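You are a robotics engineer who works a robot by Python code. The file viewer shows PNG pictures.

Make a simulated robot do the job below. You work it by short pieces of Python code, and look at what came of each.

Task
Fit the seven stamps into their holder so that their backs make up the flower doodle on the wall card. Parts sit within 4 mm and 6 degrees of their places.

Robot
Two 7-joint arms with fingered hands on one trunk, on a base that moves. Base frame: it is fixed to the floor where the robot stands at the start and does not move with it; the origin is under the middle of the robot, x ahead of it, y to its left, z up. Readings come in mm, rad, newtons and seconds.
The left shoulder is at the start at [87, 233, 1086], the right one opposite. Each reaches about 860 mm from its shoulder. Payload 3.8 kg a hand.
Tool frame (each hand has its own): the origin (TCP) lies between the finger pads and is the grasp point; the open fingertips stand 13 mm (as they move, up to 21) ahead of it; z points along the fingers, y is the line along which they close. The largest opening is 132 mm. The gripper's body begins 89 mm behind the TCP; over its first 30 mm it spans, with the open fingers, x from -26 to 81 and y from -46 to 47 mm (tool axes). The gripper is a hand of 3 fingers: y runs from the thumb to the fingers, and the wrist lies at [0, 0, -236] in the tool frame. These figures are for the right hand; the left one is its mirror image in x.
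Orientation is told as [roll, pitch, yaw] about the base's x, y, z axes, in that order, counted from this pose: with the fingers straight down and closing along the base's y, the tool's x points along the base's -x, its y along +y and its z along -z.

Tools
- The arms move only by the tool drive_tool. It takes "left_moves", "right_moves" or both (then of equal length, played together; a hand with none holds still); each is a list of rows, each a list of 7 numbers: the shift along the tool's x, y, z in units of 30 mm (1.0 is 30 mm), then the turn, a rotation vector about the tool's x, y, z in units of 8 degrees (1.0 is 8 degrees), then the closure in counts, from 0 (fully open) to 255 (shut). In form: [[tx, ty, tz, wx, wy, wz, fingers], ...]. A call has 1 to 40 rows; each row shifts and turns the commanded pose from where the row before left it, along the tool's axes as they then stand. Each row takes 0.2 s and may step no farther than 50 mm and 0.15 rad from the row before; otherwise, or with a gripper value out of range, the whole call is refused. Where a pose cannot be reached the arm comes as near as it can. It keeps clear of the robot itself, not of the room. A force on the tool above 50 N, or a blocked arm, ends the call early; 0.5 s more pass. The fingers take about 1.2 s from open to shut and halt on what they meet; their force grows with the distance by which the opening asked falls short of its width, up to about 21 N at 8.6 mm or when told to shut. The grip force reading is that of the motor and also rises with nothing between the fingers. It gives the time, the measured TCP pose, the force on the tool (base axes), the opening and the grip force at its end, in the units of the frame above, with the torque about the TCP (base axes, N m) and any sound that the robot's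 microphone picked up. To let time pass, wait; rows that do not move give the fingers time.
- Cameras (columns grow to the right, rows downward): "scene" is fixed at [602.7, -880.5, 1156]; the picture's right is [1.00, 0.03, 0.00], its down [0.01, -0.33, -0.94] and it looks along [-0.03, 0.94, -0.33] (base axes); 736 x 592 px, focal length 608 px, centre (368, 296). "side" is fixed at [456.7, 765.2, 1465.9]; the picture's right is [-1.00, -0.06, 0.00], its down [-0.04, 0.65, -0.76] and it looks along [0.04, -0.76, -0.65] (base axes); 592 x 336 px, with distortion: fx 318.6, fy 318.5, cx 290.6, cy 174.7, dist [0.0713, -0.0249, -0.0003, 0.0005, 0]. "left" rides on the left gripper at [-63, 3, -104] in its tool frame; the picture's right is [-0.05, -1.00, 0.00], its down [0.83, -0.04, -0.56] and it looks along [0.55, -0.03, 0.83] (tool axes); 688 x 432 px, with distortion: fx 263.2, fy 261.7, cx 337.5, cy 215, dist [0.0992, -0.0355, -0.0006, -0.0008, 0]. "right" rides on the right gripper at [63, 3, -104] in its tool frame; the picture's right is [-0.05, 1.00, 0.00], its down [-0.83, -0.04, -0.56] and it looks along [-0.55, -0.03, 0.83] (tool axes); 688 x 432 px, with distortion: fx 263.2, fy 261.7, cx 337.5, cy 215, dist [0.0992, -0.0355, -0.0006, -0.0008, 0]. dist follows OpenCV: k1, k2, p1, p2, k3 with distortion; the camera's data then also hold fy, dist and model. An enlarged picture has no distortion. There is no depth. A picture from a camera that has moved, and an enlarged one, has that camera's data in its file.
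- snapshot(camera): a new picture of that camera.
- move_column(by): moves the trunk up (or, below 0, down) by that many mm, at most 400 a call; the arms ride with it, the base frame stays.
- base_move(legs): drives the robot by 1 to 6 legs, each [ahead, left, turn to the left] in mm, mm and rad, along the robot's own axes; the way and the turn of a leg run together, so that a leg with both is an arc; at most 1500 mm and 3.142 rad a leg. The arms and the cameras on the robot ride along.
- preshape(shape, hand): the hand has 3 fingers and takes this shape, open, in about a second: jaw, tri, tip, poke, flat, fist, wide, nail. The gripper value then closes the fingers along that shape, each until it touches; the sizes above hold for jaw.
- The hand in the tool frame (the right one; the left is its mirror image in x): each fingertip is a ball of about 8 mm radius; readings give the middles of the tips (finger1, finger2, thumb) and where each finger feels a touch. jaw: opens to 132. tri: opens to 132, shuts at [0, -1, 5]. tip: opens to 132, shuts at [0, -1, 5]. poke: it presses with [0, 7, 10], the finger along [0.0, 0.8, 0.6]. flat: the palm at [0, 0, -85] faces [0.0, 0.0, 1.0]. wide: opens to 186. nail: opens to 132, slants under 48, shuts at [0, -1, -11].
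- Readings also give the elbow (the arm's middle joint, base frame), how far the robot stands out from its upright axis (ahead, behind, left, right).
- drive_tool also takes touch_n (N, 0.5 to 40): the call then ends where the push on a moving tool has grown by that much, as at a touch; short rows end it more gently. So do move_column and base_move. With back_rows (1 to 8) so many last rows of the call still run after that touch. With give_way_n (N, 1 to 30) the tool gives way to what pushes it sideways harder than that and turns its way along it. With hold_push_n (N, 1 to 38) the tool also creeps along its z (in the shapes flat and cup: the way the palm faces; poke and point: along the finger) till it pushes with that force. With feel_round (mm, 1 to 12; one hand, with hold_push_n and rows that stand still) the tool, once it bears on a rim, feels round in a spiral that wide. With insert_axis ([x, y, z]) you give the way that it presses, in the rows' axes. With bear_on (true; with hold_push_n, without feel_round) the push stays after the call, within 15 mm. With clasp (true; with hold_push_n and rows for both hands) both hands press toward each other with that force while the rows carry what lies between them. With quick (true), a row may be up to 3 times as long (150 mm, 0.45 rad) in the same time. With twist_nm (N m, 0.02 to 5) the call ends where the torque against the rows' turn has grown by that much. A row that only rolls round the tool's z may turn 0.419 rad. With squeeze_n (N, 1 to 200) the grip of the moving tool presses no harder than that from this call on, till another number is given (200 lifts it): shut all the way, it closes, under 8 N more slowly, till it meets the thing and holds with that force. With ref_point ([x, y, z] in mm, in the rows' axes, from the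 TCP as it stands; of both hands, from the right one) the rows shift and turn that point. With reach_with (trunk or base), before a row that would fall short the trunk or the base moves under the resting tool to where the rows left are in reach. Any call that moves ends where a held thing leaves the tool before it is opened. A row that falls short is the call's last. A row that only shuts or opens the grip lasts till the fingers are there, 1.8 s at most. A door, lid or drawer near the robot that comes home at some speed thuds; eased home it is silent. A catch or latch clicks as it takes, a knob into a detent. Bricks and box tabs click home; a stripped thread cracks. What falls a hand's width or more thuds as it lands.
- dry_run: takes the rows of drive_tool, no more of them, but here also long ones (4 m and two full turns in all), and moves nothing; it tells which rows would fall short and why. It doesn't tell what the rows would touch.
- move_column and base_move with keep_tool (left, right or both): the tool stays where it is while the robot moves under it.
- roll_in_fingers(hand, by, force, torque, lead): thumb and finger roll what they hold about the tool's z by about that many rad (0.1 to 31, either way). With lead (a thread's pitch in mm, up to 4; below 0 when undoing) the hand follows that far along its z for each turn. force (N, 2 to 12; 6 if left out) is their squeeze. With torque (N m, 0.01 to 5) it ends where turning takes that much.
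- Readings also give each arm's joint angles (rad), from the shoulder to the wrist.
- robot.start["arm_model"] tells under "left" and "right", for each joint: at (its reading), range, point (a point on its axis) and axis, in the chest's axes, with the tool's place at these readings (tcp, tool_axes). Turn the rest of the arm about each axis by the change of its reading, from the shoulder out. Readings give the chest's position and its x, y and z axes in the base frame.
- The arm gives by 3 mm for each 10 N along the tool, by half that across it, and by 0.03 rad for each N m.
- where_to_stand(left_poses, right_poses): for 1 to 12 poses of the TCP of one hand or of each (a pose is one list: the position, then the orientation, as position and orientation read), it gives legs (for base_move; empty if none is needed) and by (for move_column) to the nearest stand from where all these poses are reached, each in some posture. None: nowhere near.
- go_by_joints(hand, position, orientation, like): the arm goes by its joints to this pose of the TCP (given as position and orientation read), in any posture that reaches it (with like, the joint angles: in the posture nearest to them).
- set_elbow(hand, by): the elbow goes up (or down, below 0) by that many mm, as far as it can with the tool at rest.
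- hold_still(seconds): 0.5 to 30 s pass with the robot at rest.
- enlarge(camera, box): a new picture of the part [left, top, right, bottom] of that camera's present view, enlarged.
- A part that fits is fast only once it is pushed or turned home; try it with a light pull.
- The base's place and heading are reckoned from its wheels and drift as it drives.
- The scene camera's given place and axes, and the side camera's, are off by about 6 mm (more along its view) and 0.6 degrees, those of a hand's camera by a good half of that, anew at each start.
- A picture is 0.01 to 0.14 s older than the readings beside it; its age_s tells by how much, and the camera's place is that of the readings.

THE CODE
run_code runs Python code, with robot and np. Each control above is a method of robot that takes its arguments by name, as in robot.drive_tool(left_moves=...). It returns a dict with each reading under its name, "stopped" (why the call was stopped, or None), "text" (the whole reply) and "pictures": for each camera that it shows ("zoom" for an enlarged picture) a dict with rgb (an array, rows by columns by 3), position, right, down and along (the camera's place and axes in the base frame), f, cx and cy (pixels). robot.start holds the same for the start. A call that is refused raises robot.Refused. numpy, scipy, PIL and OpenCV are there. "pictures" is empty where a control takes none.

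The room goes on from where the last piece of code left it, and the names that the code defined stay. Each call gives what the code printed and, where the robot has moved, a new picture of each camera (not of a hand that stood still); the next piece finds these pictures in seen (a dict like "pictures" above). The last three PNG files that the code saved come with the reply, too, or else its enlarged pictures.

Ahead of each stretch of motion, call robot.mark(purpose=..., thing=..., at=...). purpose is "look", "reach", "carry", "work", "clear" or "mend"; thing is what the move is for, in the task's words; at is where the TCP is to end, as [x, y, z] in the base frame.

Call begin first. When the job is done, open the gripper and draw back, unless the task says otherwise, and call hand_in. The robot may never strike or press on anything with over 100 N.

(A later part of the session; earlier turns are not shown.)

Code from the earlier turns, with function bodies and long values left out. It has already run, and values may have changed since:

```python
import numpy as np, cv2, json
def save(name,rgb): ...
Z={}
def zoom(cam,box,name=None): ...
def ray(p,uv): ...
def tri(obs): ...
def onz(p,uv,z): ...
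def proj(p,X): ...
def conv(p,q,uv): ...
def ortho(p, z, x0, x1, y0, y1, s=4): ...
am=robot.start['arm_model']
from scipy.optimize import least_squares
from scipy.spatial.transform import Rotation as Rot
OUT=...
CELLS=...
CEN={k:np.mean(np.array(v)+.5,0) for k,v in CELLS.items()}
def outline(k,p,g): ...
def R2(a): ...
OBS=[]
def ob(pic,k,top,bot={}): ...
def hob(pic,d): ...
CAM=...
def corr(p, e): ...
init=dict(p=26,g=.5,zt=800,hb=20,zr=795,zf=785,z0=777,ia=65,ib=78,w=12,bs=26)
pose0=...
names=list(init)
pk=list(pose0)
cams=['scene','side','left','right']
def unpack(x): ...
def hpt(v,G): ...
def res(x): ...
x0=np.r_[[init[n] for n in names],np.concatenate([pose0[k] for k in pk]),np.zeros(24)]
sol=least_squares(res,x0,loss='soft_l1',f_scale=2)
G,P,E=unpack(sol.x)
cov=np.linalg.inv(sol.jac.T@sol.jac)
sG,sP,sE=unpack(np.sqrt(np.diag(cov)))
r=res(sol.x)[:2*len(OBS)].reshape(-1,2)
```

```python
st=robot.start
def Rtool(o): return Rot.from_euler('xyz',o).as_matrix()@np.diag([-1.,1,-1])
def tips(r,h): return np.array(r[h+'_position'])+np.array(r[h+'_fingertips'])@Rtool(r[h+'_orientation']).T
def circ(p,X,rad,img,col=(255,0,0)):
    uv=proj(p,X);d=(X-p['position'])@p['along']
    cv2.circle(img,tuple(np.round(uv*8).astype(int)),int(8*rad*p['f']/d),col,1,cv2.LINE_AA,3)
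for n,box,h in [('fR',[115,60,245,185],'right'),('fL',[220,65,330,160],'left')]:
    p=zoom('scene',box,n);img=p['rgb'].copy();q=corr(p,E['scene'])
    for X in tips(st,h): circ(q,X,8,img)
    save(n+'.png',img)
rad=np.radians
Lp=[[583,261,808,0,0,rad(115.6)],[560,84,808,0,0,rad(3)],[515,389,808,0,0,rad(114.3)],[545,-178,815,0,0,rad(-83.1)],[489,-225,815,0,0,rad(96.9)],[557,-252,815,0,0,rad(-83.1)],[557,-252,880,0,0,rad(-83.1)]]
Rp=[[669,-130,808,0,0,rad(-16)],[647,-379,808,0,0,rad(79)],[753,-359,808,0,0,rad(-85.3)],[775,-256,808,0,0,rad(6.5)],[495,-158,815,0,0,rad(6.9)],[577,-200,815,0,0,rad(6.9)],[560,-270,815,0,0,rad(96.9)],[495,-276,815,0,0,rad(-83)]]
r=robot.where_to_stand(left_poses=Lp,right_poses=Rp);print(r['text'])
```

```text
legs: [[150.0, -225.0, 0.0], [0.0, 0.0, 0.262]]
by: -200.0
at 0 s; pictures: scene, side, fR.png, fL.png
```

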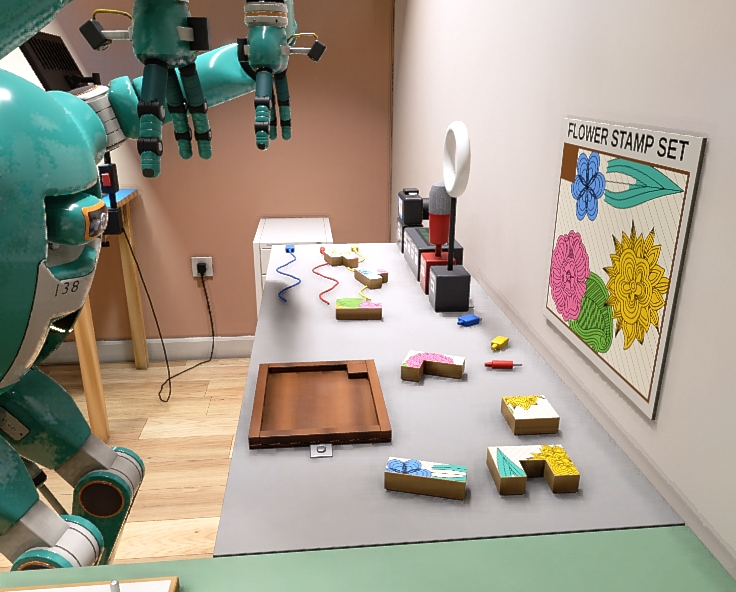

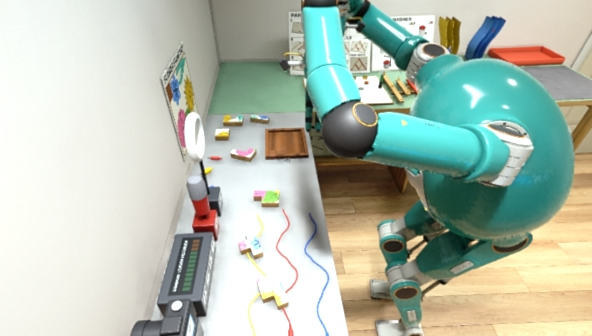

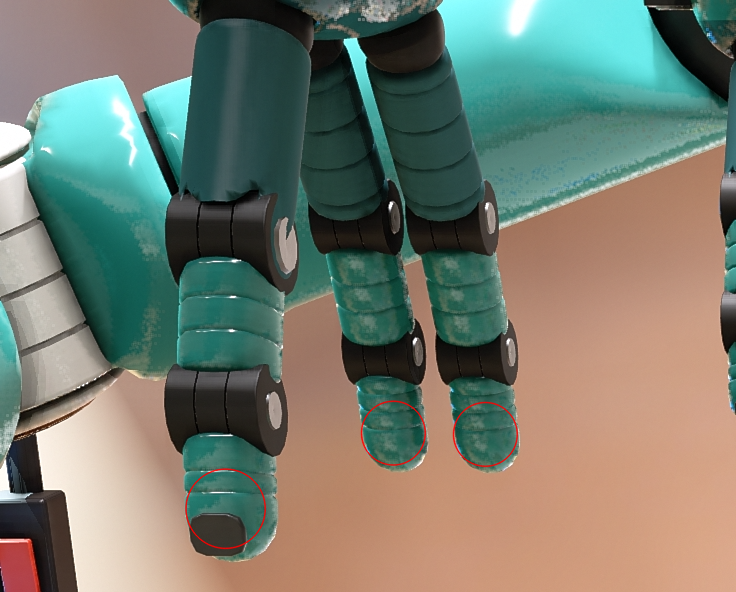

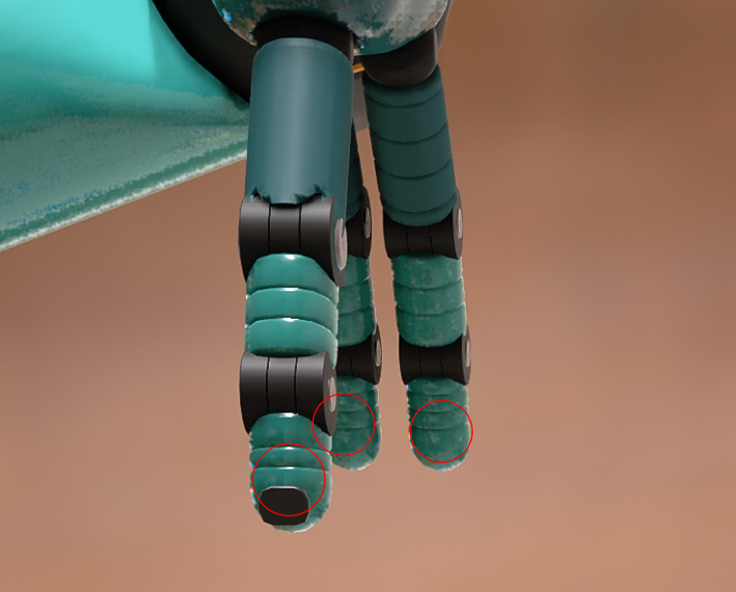

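```python
for nm,a in [('L only',dict(left_poses=Lp)),('R only',dict(right_poses=Rp)),('Lpick',dict(left_poses=Lp[:3])),('Lplace',dict(left_poses=Lp[3:])),('Lplace T',dict(left_poses=Lp[3:4])),('Lplace P',dict(left_poses=Lp[4:5])),('Lplace S',dict(left_poses=Lp[5:6])),('Rpick',dict(right_poses=Rp[:4])),('Rplace',dict(right_poses=Rp[4:]))]:
    print(nm,robot.where_to_stand(**a)['text'].replace('\n',' '))
sc=corr(st['pictures']['scene'],E['scene']);sd=corr(st['pictures']['side'],E['side']);rc=corr(st['pictures']['right'],E['right']);lc=corr(st['pictures']['left'],E['left'])
print('table edge',onz(sc,(214,556),778),onz(sc,(272,245),778),'wall',onz(sc,(686,524),778),onz(sc,(400,243),778))
print('green edge',onz(sc,(0,571),778),onz(sc,(214,557),778),onz(sd,(440,104),778))
print('light box',onz(sc,(434,312),778),onz(sc,(470,310),778),'mic box',onz(sc,(424,292),778),'rec',onz(sc,(417,282),778),onz(sc,(403,257),778))
print('ring',tri([(sc,(457,121)),(sd,(193,113))]))
print('feet',onz(sd,(370,290),0),onz(sd,(376,325),0),onz(lc,(320,143),0),onz(lc,(366,146),0))
print('knees',tri([(sc,(105,495)),(sd,(393,246))]),tri([(sc,(40,560)),(sd,(396,246))]),tri([(sc,(105,495)),(sd,(405,291))]))
print('table leg',onz(rc,(288,95),0),onz(rc,(533,47),0))
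zoom('side',[330,60,592,336],'body');zoom('scene',[0,150,300,592],'body2');
```

```text
L only legs: [[150.0, -150.0, 0.0]] by: 0.0
R only legs: [[150.0, -150.0, 0.0], [0.0, 0.0, 0.262]] by: 0.0
Lpick legs: [] by: 0.0
Lplace legs: [[150.0, -150.0, 0.0]] by: 0.0
Lplace T legs: [[75.0, -150.0, 0.0]] by: 0.0
Lplace P legs: [[75.0, -150.0, 0.0]] by: 0.0
Lplace S legs: [[150.0, -150.0, 0.0]] by: 0.0
Rpick legs: [[225.0, 0.0, 0.0]] by: 0.0
Rplace legs: [] by: 0.0
table edge [ 464.13 -474.99  778.  ] [338.43 545.23 778.  ] wall [ 878.17 -425.07  778.  ] [648.89 576.07 778.  ]
green edge [ 295.62 -495.86  778.  ] [ 464.42 -476.11  778.  ] [-139.43 -574.78  778.  ]
light box [694.23 102.95 778.  ] [757.72 114.73 778.  ] mic box [683.87 208.23 778.  ] rec [673.95 268.59 778.  ] [652.14 449.76 778.  ]
ring (array([ 719.21,  119.76, 1094.25]), [0.1, 0.1])
feet [ 105.05 -101.34    0.  ] [101.76  68.64   0.  ] [ 99.17 107.17   0.  ] [  94.8  -101.97    0.  ]
knees (array([115.27,  -3.63, 472.96]), [9.8, 9.8]) (array([ 51.09, -79.56, 392.5 ]), [13.3, 13.3]) (array([ 63.26, 115.62, 376.02]), [3.2, 3.2])
table leg [ 507.89 -424.66    0.  ] [404.7  496.84   0.  ]
at 0 s; pictures: scene, side, body.png, body2.png
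```

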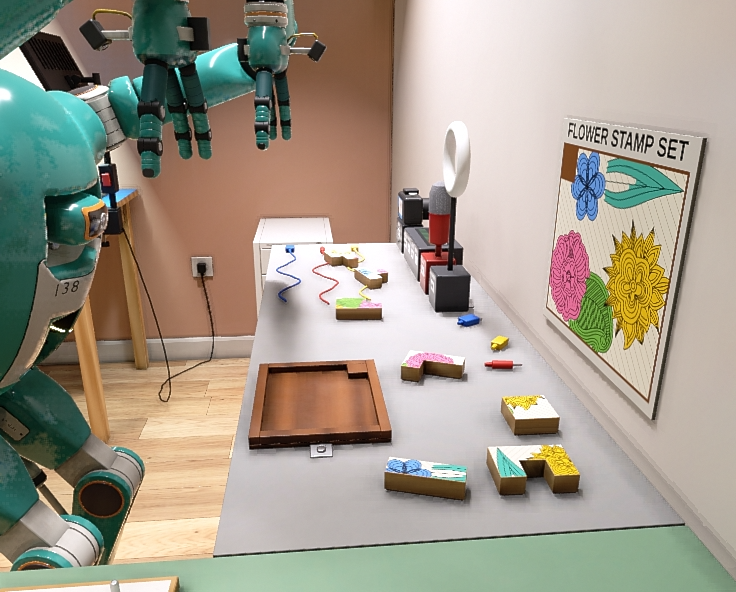

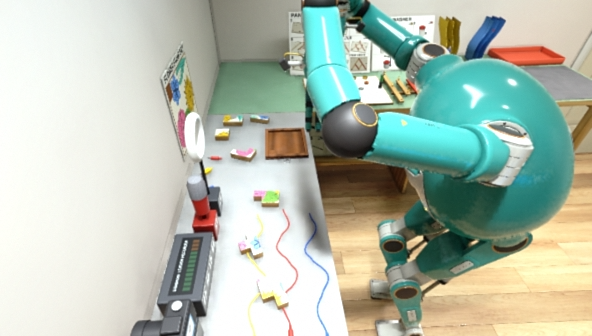

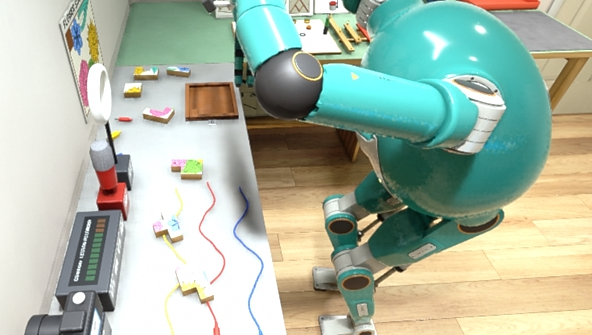

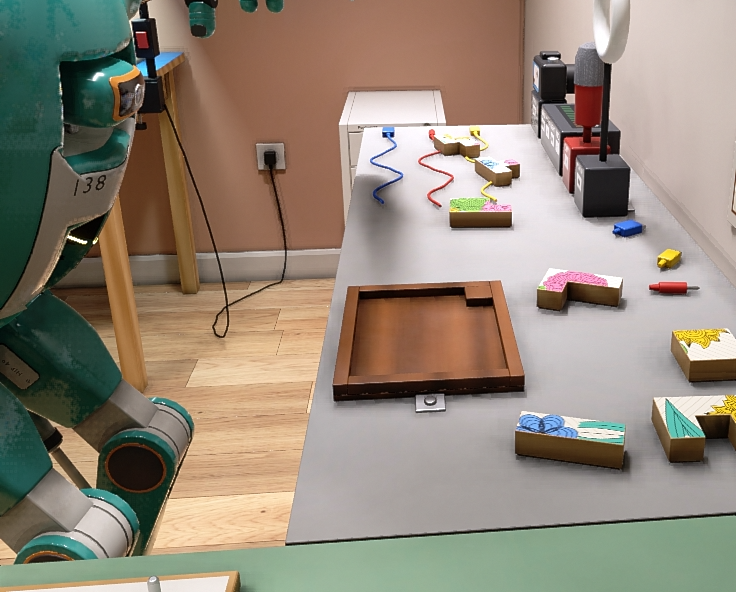

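```python
CH0=np.array(st['chest position']);CA0=np.array(st['chest axes']).T
def fk(h,q):
    m=am[h];R=np.eye(3);t=np.zeros(3);pts=[];axs=[]
    for i in range(7):
        a=np.array(m['axis'][i]);a/=np.linalg.norm(a);p=np.array(m['point'][i])
        pts.append(R@p+t);axs.append(R@a)
        Ri=Rot.from_rotvec(a*(q[i]-m['at'][i])).as_matrix()
        t=R@(p-Ri@p)+t;R=R@Ri
    return R@np.array(m['tcp'])+t,R@np.array(m['tool_axes']).T,np.array(pts),np.array(axs)
print(CA0,CH0+CA0@fk('left',am['left']['at'])[0],CA0@fk('left',am['left']['at'])[1])
print(CH0+CA0.T@fk('left',am['left']['at'])[0],CA0.T@fk('left',am['left']['at'])[1])
def rows_between(p0,R0,p1,R1,g=0):
    return list(R0.T@(np.array(p1)-p0)/30)+list(Rot.from_matrix(R0.T@R1).as_rotvec()/np.radians(8))+[g]
p0=np.array(st['right_position']);R0=Rtool(st['right_orientation'])
for x in (560,600,640,680,720):
    r=robot.dry_run(right_moves=[rows_between(p0,R0,[x,-233,810],Rtool([0,0,0]))]);print(x,r['text'])
```

```text
[[ 0.89  0.    0.45]
 [ 0.    1.    0.  ]
 [-0.45  0.    0.89]] [ 437.09   52.9  1076.38] [[-1. -0. -0.]
 [-0.  1. -0.]
 [ 0. -0. -1.]]
[ 274.8    52.9  1393.03] [[-0.59  0.    0.8 ]
 [-0.    1.   -0.  ]
 [-0.8  -0.   -0.59]]
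560 every row is in reach
right fingertips at the last pose, as now bent (base frame): [[548.0, -159.0, 805.0], [572.0, -159.0, 805.0], [560.0, -308.0, 806.0]]
600 every row is in reach
right fingertips at the last pose, as now bent (base frame): [[588.0, -159.0, 805.0], [612.0, -159.0, 805.0], [600.0, -308.0, 806.0]]
640 every row is in reach
right fingertips at the last pose, as now bent (base frame): [[628.0, -159.0, 805.0], [652.0, -159.0, 805.0], [640.0, -308.0, 806.0]]
680 every row is in reach
right fingertips at the last pose, as now bent (base frame): [[668.0, -159.0, 805.0], [692.0, -159.0, 805.0], [680.0, -308.0, 806.0]]
720 right hand would fall short: row 1 (row 1: the arm is stretched; short by 13.0 mm and 0.0 rad; the last pose is in reach with the trunk moved by -50.0 mm; with reach_with the robot looks for a place from which the rows are in reach)
right fingertips at the last pose, as now bent (base frame): [[708.0, -159.0, 805.0], [732.0, -159.0, 805.0], [720.0, -308.0, 806.0]]
at 0 s; pictures: scene, side
```

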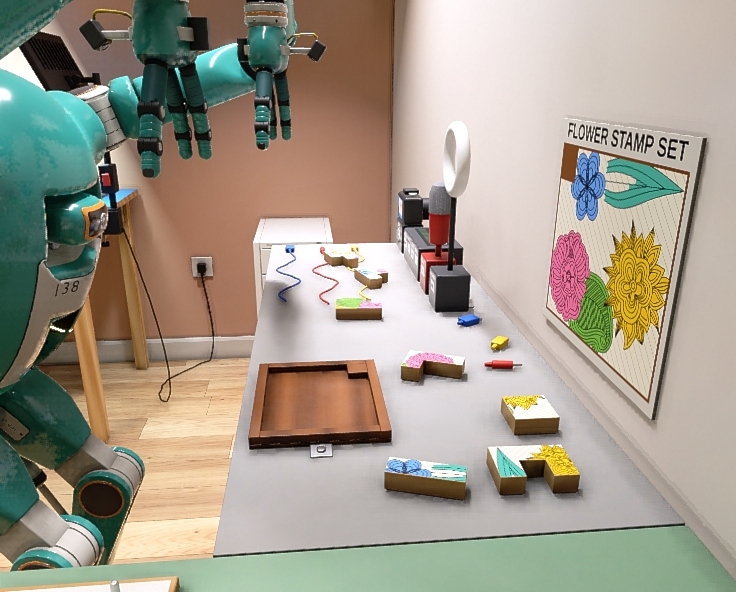

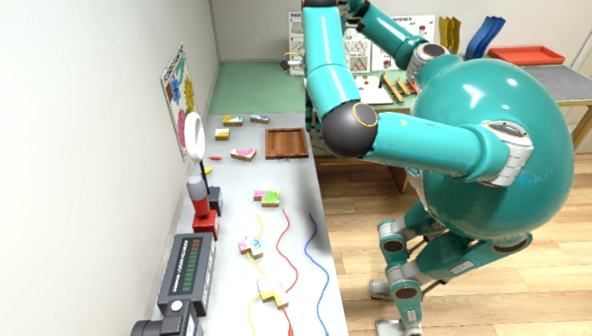

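```python
def Ryaw(psi): return Rtool([0,0,np.radians(psi)])
def simrows(h,base,wps,start=None):
    s=start or st
    p=np.array(s[h+'_position']);psi=np.degrees(s[h+'_orientation'][2]);rows=[]
    for w in wps:
        q=np.r_[R2(-np.radians(base[2]))@(np.array(w[:2])-base[:2]),w[2]];a=w[3]-base[2]
        n=max(1,int(np.ceil(abs(a-psi)/70)))
        for i in range(n):
            p1=p+(q-p)/(n-i);a1=psi+(a-psi)/(n-i)
            rows.append(rows_between(p,Ryaw(psi),p1,Ryaw(a1)));p,psi=p1,a1
    return rows
def pp(a,b): return [a[:2]+[870,a[2]],a[:2]+[805,a[2]],a[:2]+[860,a[2]],b[:2]+[860,b[2]],b[:2]+[812,b[2]],b[:2]+[880,b[2]]]
seqL={'T':pp([583,261,115.6],[545,-178,-83.1]),'P':pp([560,84,3],[489,-225,96.9]),'P2':pp([560,84,-177],[489,-225,-83]),'S':pp([515,410,114.3],[557,-252,-83.1])}
seqR={'L':pp([669,-130,-16],[495,-158,6.9]),'I':pp([647,-379,79],[577,-200,6.9]),'U':pp([753,-359,-85.3],[560,-270,96.9]),'U2':pp([753,-359,94.7],[560,-270,-83.1]),'O':pp([775,-256,6.5],[495,-276,-83]),'O2':pp([775,-256,96.5],[495,-276,6.9])}
for base in ([160,-120,0],):
    base=np.array(base,float)
    for h,sq in (('left',seqL),('right',seqR)):
        for k,w in sq.items():
            r=robot.dry_run(**{h+'_moves':simrows(h,base,w)});print(base,k,r['text'].split('\n')[0])
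```

```text
[ 160. -120.    0.] T every row is in reach
[ 160. -120.    0.] P every row is in reach
[ 160. -120.    0.] P2 left hand would fall short: row 3, 4, 5, 6 (row 3: joint 7 at its end (1 is at the shoulder); short by 23.0 mm and 0.279 rad; another posture of the arm reaches the last pose; with reach_with the robot looks for a place from which the rows are in reach)
[ 160. -120.    0.] S left hand would fall short: row 7, 8, 9 (row 7: the arm would meet the other arm; short by 34.0 mm and 0.175 rad; the last pose is in reach with the trunk moved by 50.0 mm; with reach_with the robot looks for a place from which the rows are in reach)
[ 160. -120.    0.] L right hand would fall short: row 4, 5, 6 (row 4: the arm would meet the other arm; short by 155.0 mm and 0.349 rad; another posture of the arm reaches the last pose; with reach_with the robot looks for a place from which the rows are in reach)
[ 160. -120.    0.] I every row is in reach
[ 160. -120.    0.] U every row is in reach
[ 160. -120.    0.] U2 every row is in reach
[ 160. -120.    0.] O every row is in reach
[ 160. -120.    0.] O2 every row is in reach
at 0 s; pictures: scene, side
```

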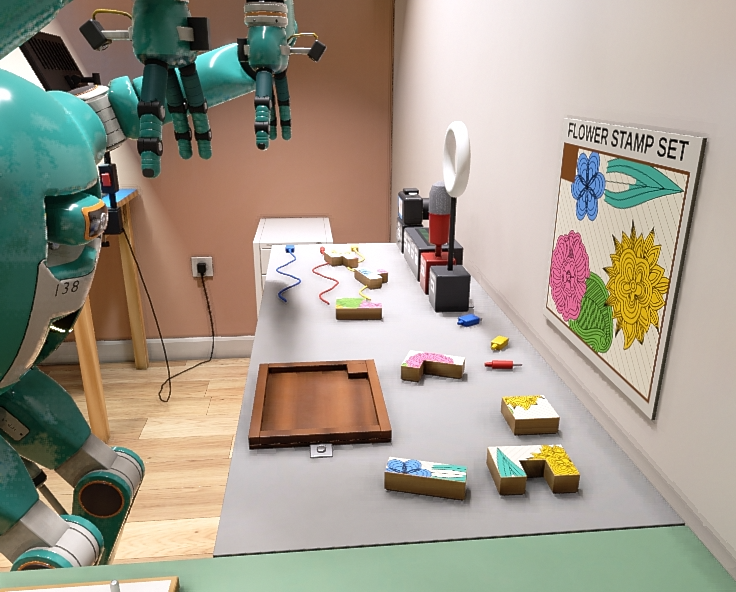

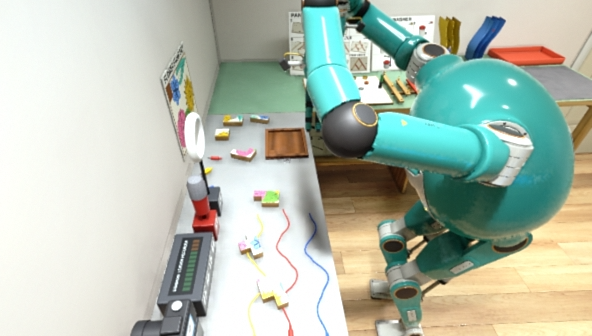

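```python
robot.mark(purpose="reach",thing="stamps and their holder",at=[596,-65,1077])
r=robot.base_move(legs=[[160,-120,0]]);print(r['text']);last=r
```

```text
clock: 2.1
left_position: [594.9, -67.2, 1076.6]
left_orientation: [-0.001, 0.0, 0.001]
left_contact_force: [-0.1, -0.3, -0.2]
left_wrist_torque: [-0.01, 0.0, 0.01]
left_opening: 131.8
left_finger_force: 0.0
left_shape: jaw
left_fingertips: [[-11.9, 74.5, 5.5], [13.3, 74.1, 3.9], [-0.1, -75.0, 4.2]]
left_joint angles: [2.236, 0.859, -0.979, 1.703, -1.196, 1.958, -0.101]
left_elbow: [541.2, 198.6, 1190.2]
right_position: [538.0, -343.6, 1080.1]
right_orientation: [-0.001, 0.0, 0.001]
right_contact_force: [-0.4, -0.1, -0.2]
right_wrist_torque: [0.03, 0.03, 0.01]
right_opening: 131.9
right_finger_force: 0.0
right_shape: jaw
right_fingertips: [[11.9, 74.8, 5.2], [-11.4, 74.2, 5.3], [0.1, -74.8, 4.3]]
right_joint angles: [2.051, 1.388, -0.777, 2.047, 2.129, -2.011, -0.25]
right_elbow: [447.8, -588.4, 1176.2]
trunk travel left (down, up): [-375.0, 107.0]
robot x, y, heading: [159.6, -123.0, -0.002]
stands out: [524.0, 280.0, 389.0, 541.0]
chest position: [200.2, -120.0, 1074.2]
chest axes: [[0.8926, 0.0001, -0.4508], [0.0, 1.0, 0.0003], [0.4508, -0.0003, 0.8926]]
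at 2 s; pictures: scene, right, left, side
```

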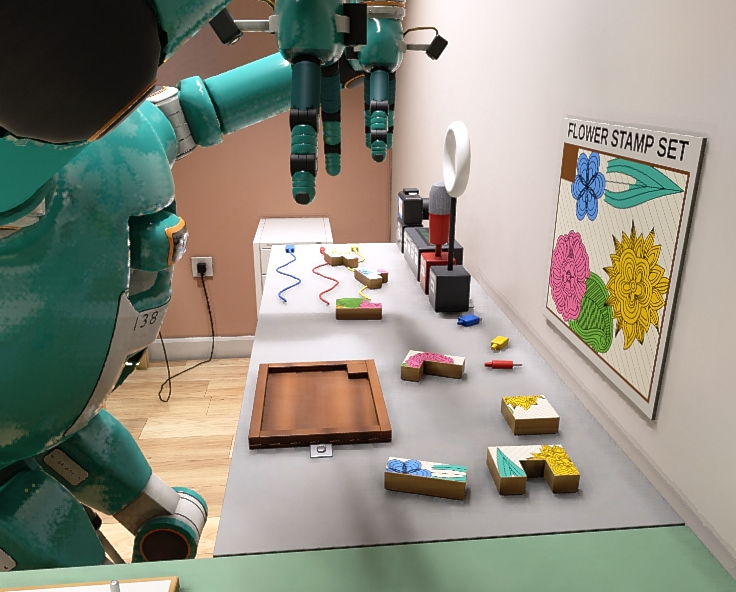

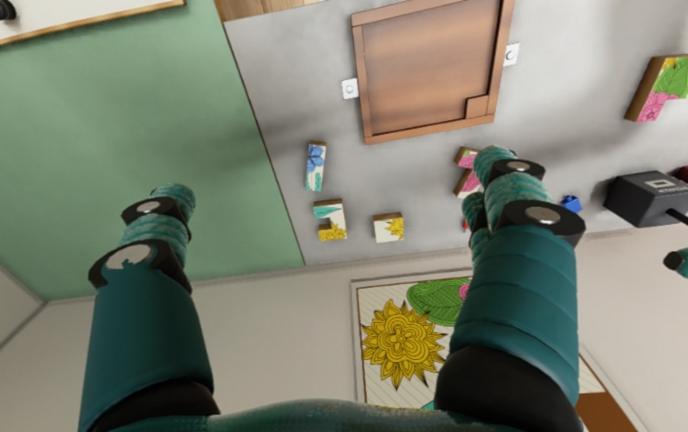

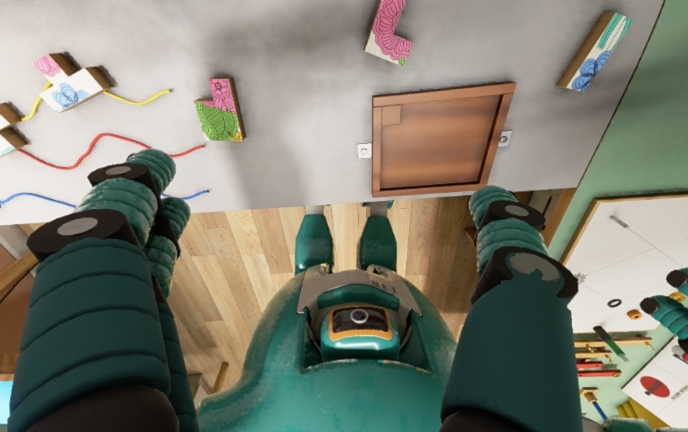

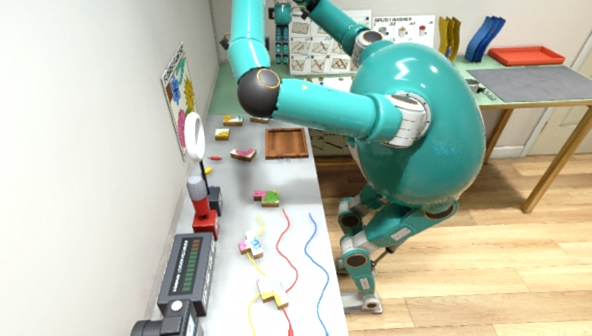

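```python
from scipy.ndimage import map_coordinates, gaussian_filter
from scipy.sparse import lil_matrix
PITCH=26.0
GG={k:float(v) for k,v in G.items() if k!='p'}
POSE={('H' if k=='H' else k+'0'):np.array(v) for k,v in P.items()}   # x,y,yaw (flat things); 6 numbers for held ones
EE={k:np.array(v) for k,v in E.items()}
STOP={}; REG=np.zeros(3)
META={n:dict(cam=c,stop=None,epoch=0) for n,c in CAM.items()}
EDG={}   # (pic,obj) -> (edge ids, uv)
PLACED=set()
def campic(n,EE_=None,STOP_=None,REG_=None):
    EE_=EE if EE_ is None else EE_;STOP_=STOP if STOP_ is None else STOP_;REG_=REG if REG_ is None else REG_
    m=META[n];e=EE_[m['cam']]
    if m['stop'] is not None: e=e+STOP_[m['stop']]
    q=corr(Z[n],e)
    if m['epoch']==0 or m['cam'] in('scene','side'):
        Rz=Rot.from_euler('z',REG_[2],degrees=True).as_matrix();c=np.array([100,-60,0.])
        q['position']=Rz@(q['position']-c)+c+np.r_[REG_[:2],0]
        for a in('right','down','along'): q[a]=Rz@q[a]
    return q
def segs_local(obj,G_):
    if obj=='H':
        S_=[('o--','o+-'),('o+-','o++'),('o++','o-+'),('o-+','o--'),('i--','i+-'),('i+-','bx'),('bx','b'),('b','by'),('by','i-+'),('i-+','i--')]
        return np.array([[np.r_[hpt(a,G_)[0],0],np.r_[hpt(b,G_)[0],0]] for a,b in S_])
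    V=outline(obj[0],PITCH,G_['g']);V=np.c_[V,np.zeros(len(V))]
    return np.stack([V,np.roll(V,-1,0)],1)
def objT(obj,ps,G_):
    if len(ps)==6: return Rot.from_euler('xyz',[ps[4],ps[5],ps[2]],degrees=True).as_matrix(),np.array([ps[0],ps[1],ps[3]])
    z=G_['zr'] if obj=='H' else (G_['zt']+G_['zf']-G_['z0'] if obj in PLACED else G_['zt'])
    return Rot.from_euler('z',ps[2],degrees=True).as_matrix(),np.array([ps[0],ps[1],z])
def segs(obj,ps=None,G_=None):
    G_=G_ or GG;ps=POSE[obj] if ps is None else ps
    R,t=objT(obj,ps,G_);return segs_local(obj,G_)@R.T+t
def finger_caps(r,h):
    R=Rtool(r[h+'_orientation']);p=np.array(r[h+'_position']);C=[]
    for t in np.array(r[h+'_fingertips']):
        s=np.sign(t[1]) if abs(t[1])>3 else 1
        k=[t,t+[0,s*3,-22],np.array([t[0],s*(abs(t[1])*.5+30),-50]),np.array([t[0],s*33,-95])]
        for a,b,ra in zip(k[:-1],k[1:],(10.5,14,17)): C.append((p+R@a,p+R@b,ra))
    return C
def hidden(q,X,caps):
    o=q['position'];D=X-o;L=np.linalg.norm(D,axis=1);D=D/L[:,None];m=np.zeros(len(X),bool)
    for a,b,ra in caps:
        for s in np.linspace(0,1,8):
            c=a+(b-a)*s-o;t=D@c
            m|=(c@c-t*t<ra*ra)&(t<L+ra*.5)
    return m
def inpoly(V,pts):
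    return np.array([cv2.pointPolygonTest(V.astype(np.float32),(float(a),float(b)),False)>0 for a,b in pts])
def hidden_by(q,X,objs):
    o=q['position'];m=np.zeros(len(X),bool)
    for ob_ in objs:
        V=segs(ob_)[:,0];zt=V[:,2].mean()
        for z in np.linspace(zt,zt-21,8):
            ok=X[:,2]<z-1
            if not ok.any(): continue
            t=(z-o[2])/(X[:,2]-o[2]);m|=ok&inpoly(V[:,:2],(o+(X-o)*t[:,None])[:,:2])
    return m
def shoot(name,cam,objs=None,box=None,margin=8,r=None):
    r=r or last
    if box is None:
        base=robot.snapshot(camera=cam)['pictures'][cam];q=corr(base,EE[cam])
        X=np.concatenate([segs(o).reshape(-1,3) for o in objs]);uv=proj(q,X)
        d=np.median((X-q['position'])@q['along']);m=margin*q['f']/d
        Hh,Ww=base['rgb'].shape[:2]
        box=[max(0,uv[:,0].min()-m),max(0,uv[:,1].min()-m),min(Ww,uv[:,0].max()+m),min(Hh,uv[:,1].max()+m)]
    Z[name]=robot.enlarge(camera=cam,box=[int(round(b)) for b in box])['pictures']['zoom']
    stop=None
    if cam in('left','right'):
        stop=cam+str(tuple(np.round(Z[name]['position'],1)));STOP.setdefault(stop,np.zeros(6))
    META[name]=dict(cam=cam,stop=stop,epoch=1,caps=finger_caps(r,'left')+finger_caps(r,'right'))
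def measure(name,obj,search=3.0,ang=2.0,occ=(),skip=(),fine=0.6):
    q=campic(name);img=gaussian_filter(Z[name]['rgb'].astype(float),(.8,.8,0));Hh,Ww=img.shape[:2]
    gx=np.gradient(img,axis=1);gy=np.gradient(img,axis=0)
    S_=segs(obj);ids=[];X=[];T=[]
    for i,(a,b) in enumerate(S_):
        if i in skip: continue
        L=np.linalg.norm(b-a);n=int((L-3)/0.5)
        for s in np.linspace(1.5,L-1.5,n): ids.append(i);X.append(a+(b-a)*s/L);T.append((b-a)/L)
    ids=np.array(ids);X=np.array(X);T=np.array(T);uv=proj(q,X)
    ok=(uv[:,0]>8)&(uv[:,0]<Ww-8)&(uv[:,1]>8)&(uv[:,1]<Hh-8)&~hidden(q,X,META[name].get('caps',[]))&~hidden_by(q,X,occ)
    ids,X,T=ids[ok],X[ok],T[ok]
    if len(X)<30: print(name,obj,'not seen');return
    N=np.c_[-T[:,1],T[:,0],0*T[:,0]];c=X.mean(0)
    t2=proj(q,X+T*.1)-proj(q,X);t2/=np.linalg.norm(t2,axis=1)[:,None];n2=np.c_[-t2[:,1],t2[:,0]]
    W=search+np.radians(ang)*np.abs(X-c).max()+fine+.5;off=np.arange(-W,W+.01,.05)
    UV=proj(q,X[:,None]+off[None,:,None]*N[:,None])
    D=np.stack([map_coordinates(gx[...,k],[UV[...,1],UV[...,0]],order=1)*n2[:,:1]+map_coordinates(gy[...,k],[UV[...,1],UV[...,0]],order=1)*n2[:,1:] for k in range(3)],-1)
    gi=[];gX=[];gN=[];prof=[];i=0
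    while i+8<=len(X):
        if ids[i]==ids[i+7] and np.linalg.norm(X[i+7]-X[i])<4.2:
            gi.append(ids[i]);gX.append(X[i:i+8].mean(0));gN.append(N[i]);prof.append(np.linalg.norm(np.median(D[i:i+8],0),axis=-1));i+=6
        else: i+=1
    gi=np.array(gi);gX=np.array(gX);gN=np.array(gN);prof=np.array(prof)
    sc_=gaussian_filter(np.sqrt(prof),(0,3));A=np.c_[gN[:,:2],np.radians(1)*np.cross(gX-c,gN)[:,2]]
    g1=np.arange(-search,search+.01,.15);grid=np.stack(np.meshgrid(g1,g1,np.arange(-ang,ang+.01,.2),indexing='ij'),-1).reshape(-1,3)
    idx=np.clip(np.round((grid@A.T+W)/.05).astype(int),0,len(off)-1)
    best=grid[sc_[np.arange(len(gi))[None],idx].sum(1).argmax()];e0=A@best
    pk_=[];keep=[]
    for j in range(len(gi)):
        w=np.where(np.abs(off-e0[j])<=fine)[0];k=w[prof[j,w].argmax()]
        pk_.append(off[k]);keep.append(k!=w[0] and k!=w[-1] and prof[j,k]>2.5)
    pk_=np.array(pk_);keep=np.array(keep)
    EDG[(name,obj)]=(gi[keep],proj(q,gX+gN*pk_[:,None])[keep])
    print(name,obj,'shift',best,'points',keep.sum(),'of',len(keep))
def overlay(name,objs=None,fn=None):
    q=campic(name);img=cv2.resize(Z[name]['rgb'],None,fx=1.5,fy=1.5,interpolation=cv2.INTER_CUBIC)
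    f=lambda uv:tuple(np.round(((np.array(uv)+.5)*1.5-.5)*8).astype(int))
    for o in objs or [o for n,o in EDG if n==name]:
        for a,b in segs(o): cv2.line(img,f(proj(q,a)),f(proj(q,b)),(255,0,0),1,cv2.LINE_AA,3)
        if (name,o) in EDG:
            for uv in EDG[(name,o)][1]: cv2.circle(img,f(uv),14,(0,0,255),-1,cv2.LINE_AA,3)
    save((fn or name)+'.png',img)
PRI={}
def bundle(free=None,verbose=True):
    # free: None = everything; else a list of objects (cameras stay)
    global REG
    blocks=[]
    if free is None:
        blocks+=[('G',k,np.array([GG[k]])) for k in GG]+[('E',k,EE[k]) for k in EE]+[('S',k,STOP[k]) for k in STOP]+[('R',0,REG)]
    used={o for n,o in EDG}|{'H'}|{k+'0' for k in OUT}
    blocks+=[('P',k,POSE[k]) for k in (free or [k for k in POSE if k in used])]
    ix={};i=0
    for t,k,v in blocks: ix[(t,k)]=np.arange(i,i+len(v));i+=len(v)
    x0=np.concatenate([b[2] for b in blocks]).astype(float)
    def get(x):
        D={'G':dict(GG),'E':dict(EE),'S':dict(STOP),'R':{0:REG},'P':dict(POSE)}
        for (t,k),s in ix.items(): D[t][k]=x[s][0] if t=='G' else x[s]
        return D
    terms=[]
    def deps(n,o): return [('G',k) for k in GG]+[('E',META[n]['cam']),('S',META[n]['stop']),('R',0),('P',o)]
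    def mk_edge(n,o,gi,uv):
        def f(D):
            q=campic(n,D['E'],D['S'],D['R'][0]);S3=segs(o,D['P'][o],D['G']);S2=proj(q,S3)[gi]
            t=S2[:,1]-S2[:,0];t/=np.linalg.norm(t,axis=1)[:,None];d=uv-S2[:,0]
            dist=(S3.reshape(-1,3).mean(0)-q['position'])@q['along']
            return (t[:,0]*d[:,1]-t[:,1]*d[:,0])/np.hypot(1.0,.3*q['f']/dist)
        return f
    for (n,o),(gi,uv) in EDG.items():
        if (free is None or o in free) and len(gi): terms.append(((n,o),mk_edge(n,o,gi,uv),deps(n,o)))
    if free is None:
        grp={}
        for o in OBS: grp.setdefault((o[0],o[1]),[]).append(o)
        def mk_pts(n,k,L):
            o='H' if k=='H' else k+'0';uv=np.array([l[4] for l in L])
            def f(D):
                G_=D['G'];q=campic(n,D['E'],D['S'],D['R'][0]);ps=D['P'][o]
                if k=='H': X=np.array([np.r_[hpt(l[2],G_)] for l in L])
                else:
                    V=outline(k,PITCH,G_['g']);X=np.array([np.r_[V[OUT[k].index(l[2])],G_['zt']-(G_['hb'] if l[3]=='b' else 0)] for l in L])
                X[:,:2]=X[:,:2]@R2(np.radians(ps[2])).T+ps[:2]
                return (proj(q,X)-uv).ravel()/1.2
            return ((n,o,'pts'),f,deps(n,o))
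        terms+=[mk_pts(n,k,L) for (n,k),L in grp.items()]
        for c in EE:
            s=(1 if c in('scene','side') else .6)*np.array([4,4,8,.4,.4,.4]);terms.append((('pri',c),lambda D,c=c,s=s:D['E'][c]/s,[('E',c)]))
        for c in STOP: terms.append((('pri',c),lambda D,c=c:D['S'][c]/np.array([.3,.3,.3,.06,.06,.06]),[('S',c)]))
        terms.append((('pri','reg'),lambda D:D['R'][0]/np.array([3,3,.3]),[('R',0)]))
    for k,(f,dp) in PRI.items():
        if any(d in ix for d in dp): terms.append((('pri',k),f,dp))
    def fun(x):
        D=get(x);return np.concatenate([t[1](D) for t in terms])
    def jac(x):
        D=get(x);r0=[t[1](D) for t in terms];o=np.r_[0,np.cumsum([len(a) for a in r0])];J=np.zeros((o[-1],len(x)))
        for key,s in ix.items():
            ts=[j for j,t in enumerate(terms) if key in t[2]]
            for i in s:
                y=x.copy();y[i]+=1e-4;D1=get(y)
                for j in ts: J[o[j]:o[j+1],i]=(terms[j][1](D1)-r0[j])/1e-4
        return J
    so=least_squares(fun,x0,jac=jac,loss='soft_l1',f_scale=1.5,max_nfev=10,x_scale='jac',ftol=1e-5)
    D=get(so.x);sd=np.sqrt(np.diag(np.linalg.pinv(so.jac.T@so.jac)))
    GG.update(D['G']);EE.update(D['E']);STOP.update(D['S']);POSE.update(D['P']);REG=D['R'][0]
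    if verbose:
        if free is None: print({k:round(float(v),2) for k,v in GG.items()},'sd zt',round(sd[ix[('G','zt')]][0],2),'reg',REG)
        for (t,k),s in ix.items():
            if t in'EP': print(k,so.x[s],'+-',sd[s])
        print('rms',[(t[0][:2],round(float(np.sqrt(np.mean(t[1](D)**2))),1)) for t in terms if np.sqrt(np.mean(t[1](D)**2))>1.0])
shoot('a_lH','left',['H']);shoot('a_rH','right',['H']);shoot('a_rI','right',['I0','U0','O0']);shoot('a_lP','left',['P0']);shoot('a_lT','left',['T0'])
measure('a_lH','H',6);measure('a_rH','H',6)
for o in('I0','U0','O0'): measure('a_rI',o,6)
measure('a_lP','P0',6);measure('a_lT','T0',6)
overlay('a_lH');overlay('a_rH');overlay('a_rI')
```

```text
a_lH H shift [-4.05  0.    0.2 ] points 313 of 386
a_rH H shift [-1.95 -0.15  0.2 ] points 331 of 345
a_rI I0 shift [-1.35 -0.9   0.4 ] points 57 of 60
a_rI U0 shift [-1.05 -0.45  0.2 ] points 87 of 87
a_rI O0 shift [-1.2  0.   0.2] points 58 of 60
a_lP P0 shift [-4.35 -1.2  -0.  ] points 66 of 74
a_lT T0 shift [-4.35 -0.9   0.2 ] points 65 of 70
at 2 s; pictures: a_lH.png, a_rH.png, a_rI.png
```

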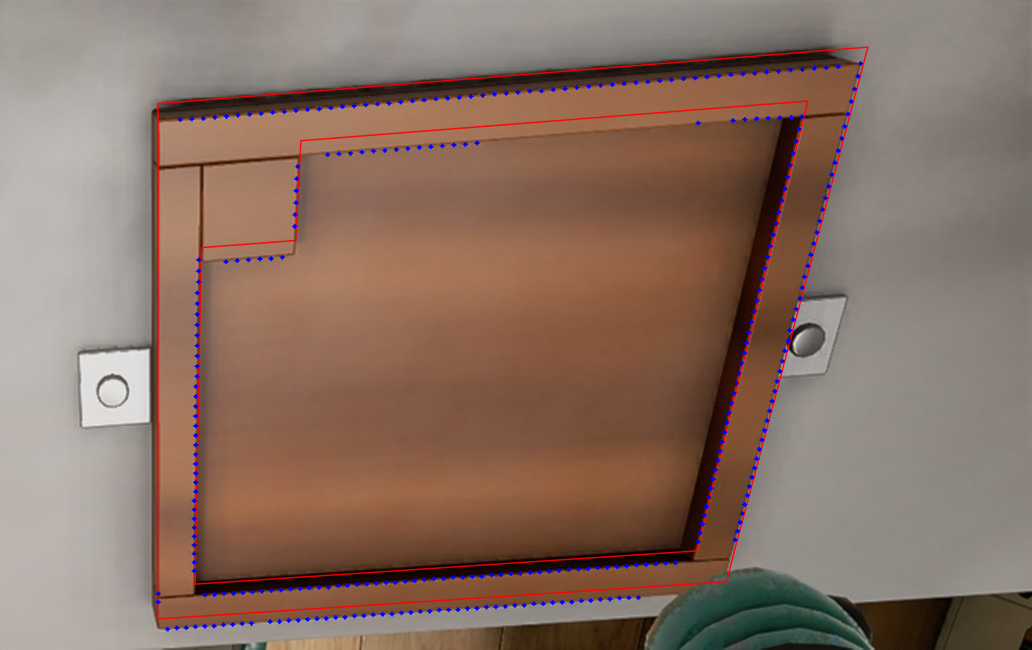

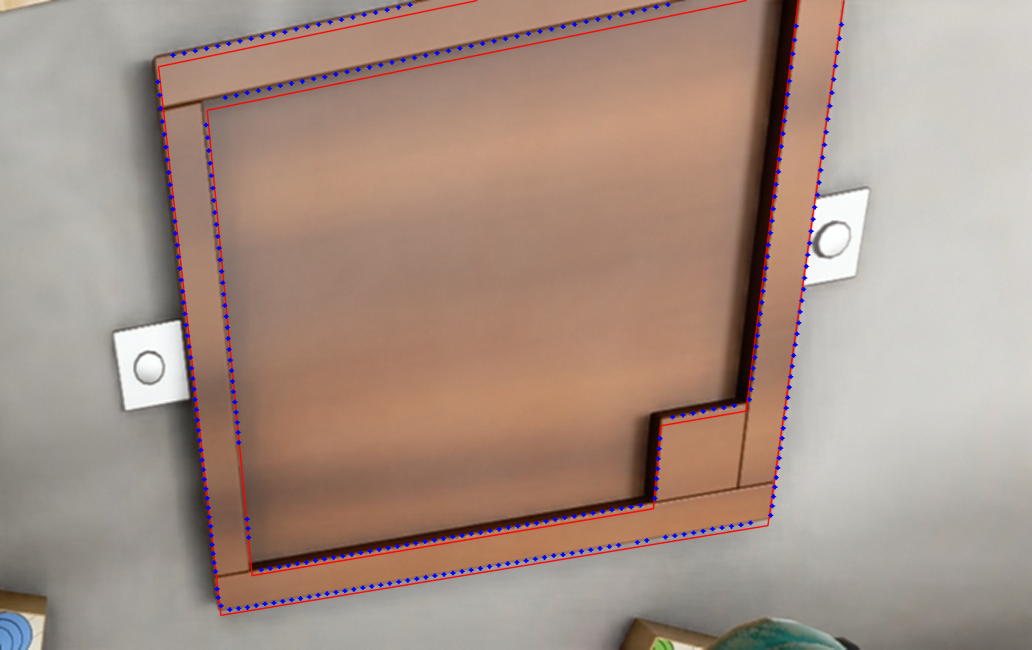

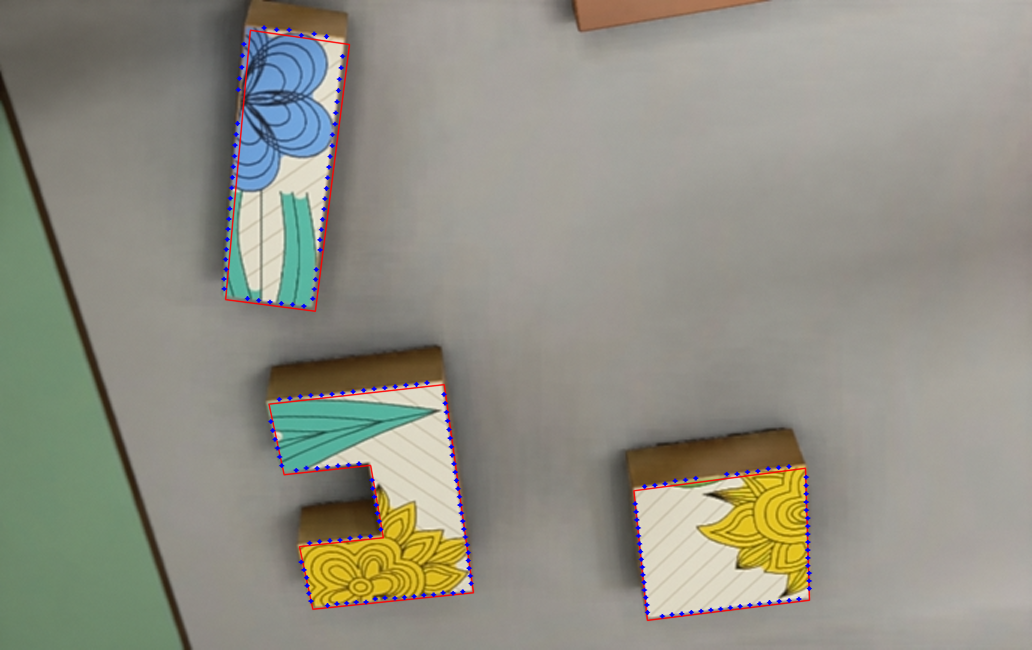

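```python
import time;t0=time.time()
bundle();print(time.time()-t0)
```

```text
{'g': 0.54, 'zt': 799.09, 'hb': 19.63, 'zr': 793.1, 'zf': 783.65, 'z0': 777.89, 'ia': 65.32, 'ib': 78.67, 'w': 11.72, 'bs': 25.94} sd zt 2.38 reg [-0.18 -0.09  0.  ]
scene [-2.52  2.73  2.13 -0.22  0.5  -0.08] +- [2.8  2.44 2.52 0.02 0.14 0.06]
side [  4.05   1.99 -10.88   0.23   0.01  -0.16] +- [3.21 2.65 3.08 0.1  0.14 0.15]
left [ 4.05 -0.99  3.3  -0.11  0.13  0.4 ] +- [2.38 1.97 2.47 0.15 0.09 0.13]
right [ 2.49  3.11 -2.72 -0.11  0.15 -0.15] +- [2.33 2.32 2.17 0.08 0.09 0.12]
H [ 527.14 -220.19    6.96] +- [2.07 2.34 0.15]
I0 [ 646.96 -379.34   79.05] +- [2.1  2.36 0.2 ]
U0 [ 752.97 -358.94  184.76] +- [2.1  2.4  0.18]
O0 [ 775.09 -255.67   96.53] +- [2.08 2.41 0.22]
L0 [ 668.79 -130.54  -16.08] +- [2.08 2.36 0.24]
P0 [559.72  83.09 -87.  ] +- [2.22 2.38 0.19]
T0 [582.64 260.36 205.73] +- [2.43 2.45 0.18]
S0 [515.68 389.39 204.14] +- [2.62 2.53 0.23]
rms [(('lS', 'S0'), 1.3), (('rnear', 'U0'), 2.5), (('sidenear', 'O0'), 1.0), (('pri', 'left'), 1.1), (('pri', 'left(np.float64(656.6), np.float64(-65.3), np.float64(1180.1))'), 3.2), (('pri', 'right(np.float64(475.6), np.float64(-339.2), np.float64(1182.3))'), 1.8)]
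2.4380319118499756
at 2 s; pictures: none, as the robot has not moved
```

```python
s=robot.snapshot(camera='left');print(s['text']);print({a:b for a,b in s['pictures']['left'].items() if a!='rgb'})
np.set_printoptions(precision=4)
for p in (seen['left'],Z['a_lH'],Z['a_lT'],st['pictures']['left'],seen['right'],Z['a_rH'],st['pictures']['right']): print(p['position'],p['right'],p['along'])
print(last['pictures'].keys())
for k,p in last['pictures'].items(): print(k,p['position'],p['right'],p['along'])
np.set_printoptions(precision=2)
print(STOP)
```

```text
taken
{'position': array([ 656.6,  -65.3, 1180.1]), 'right': array([ 0.05, -1.  , -0.  ]), 'down': array([-0.83, -0.04,  0.56]), 'along': array([-0.56, -0.03, -0.83]), 'f': 263.2, 'cx': 337.5, 'cy': 215.0, 'fy': 261.7, 'dist': array([ 0.1 , -0.04, -0.  , -0.  ,  0.  ]), 'model': 'radial', 'age_s': 0.046}
[ 656.6  -65.3 1180.1] [ 0.0517 -0.9986 -0.0012] [-0.5565 -0.0278 -0.8304]
[ 656.6  -65.3 1180.1] [ 0.0517 -0.9986 -0.0012] [-0.5565 -0.0278 -0.8304]
[ 656.6  -65.3 1180.1] [ 0.0517 -0.9986 -0.0012] [-0.5565 -0.0278 -0.8304]
[ 499.    57.6 1181.3] [ 0.0516 -0.9986 -0.0001] [-0.5545 -0.0286 -0.8317]
[ 475.6 -339.2 1182.3] [0.0508 0.9987 0.0009] [ 0.5535 -0.0274 -0.8324]
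[ 475.6 -339.2 1182.3] [0.0508 0.9987 0.0009] [ 0.5535 -0.0274 -0.8324]
[ 316.2 -216.4 1181.8] [0.0526 0.9986 0.0003] [ 0.5537 -0.0288 -0.8322]
dict_keys([])
{'left(np.float64(656.6), np.float64(-65.3), np.float64(1180.1))': array([-0.09, -0.59, -1.24,  0.37, -0.01,  0.04]), 'right(np.float64(475.6), np.float64(-339.2), np.float64(1182.3))': array([ 0.19,  0.28,  1.2 , -0.05,  0.01,  0.06])}
at 2 s; pictures: none, as the robot has not moved
```

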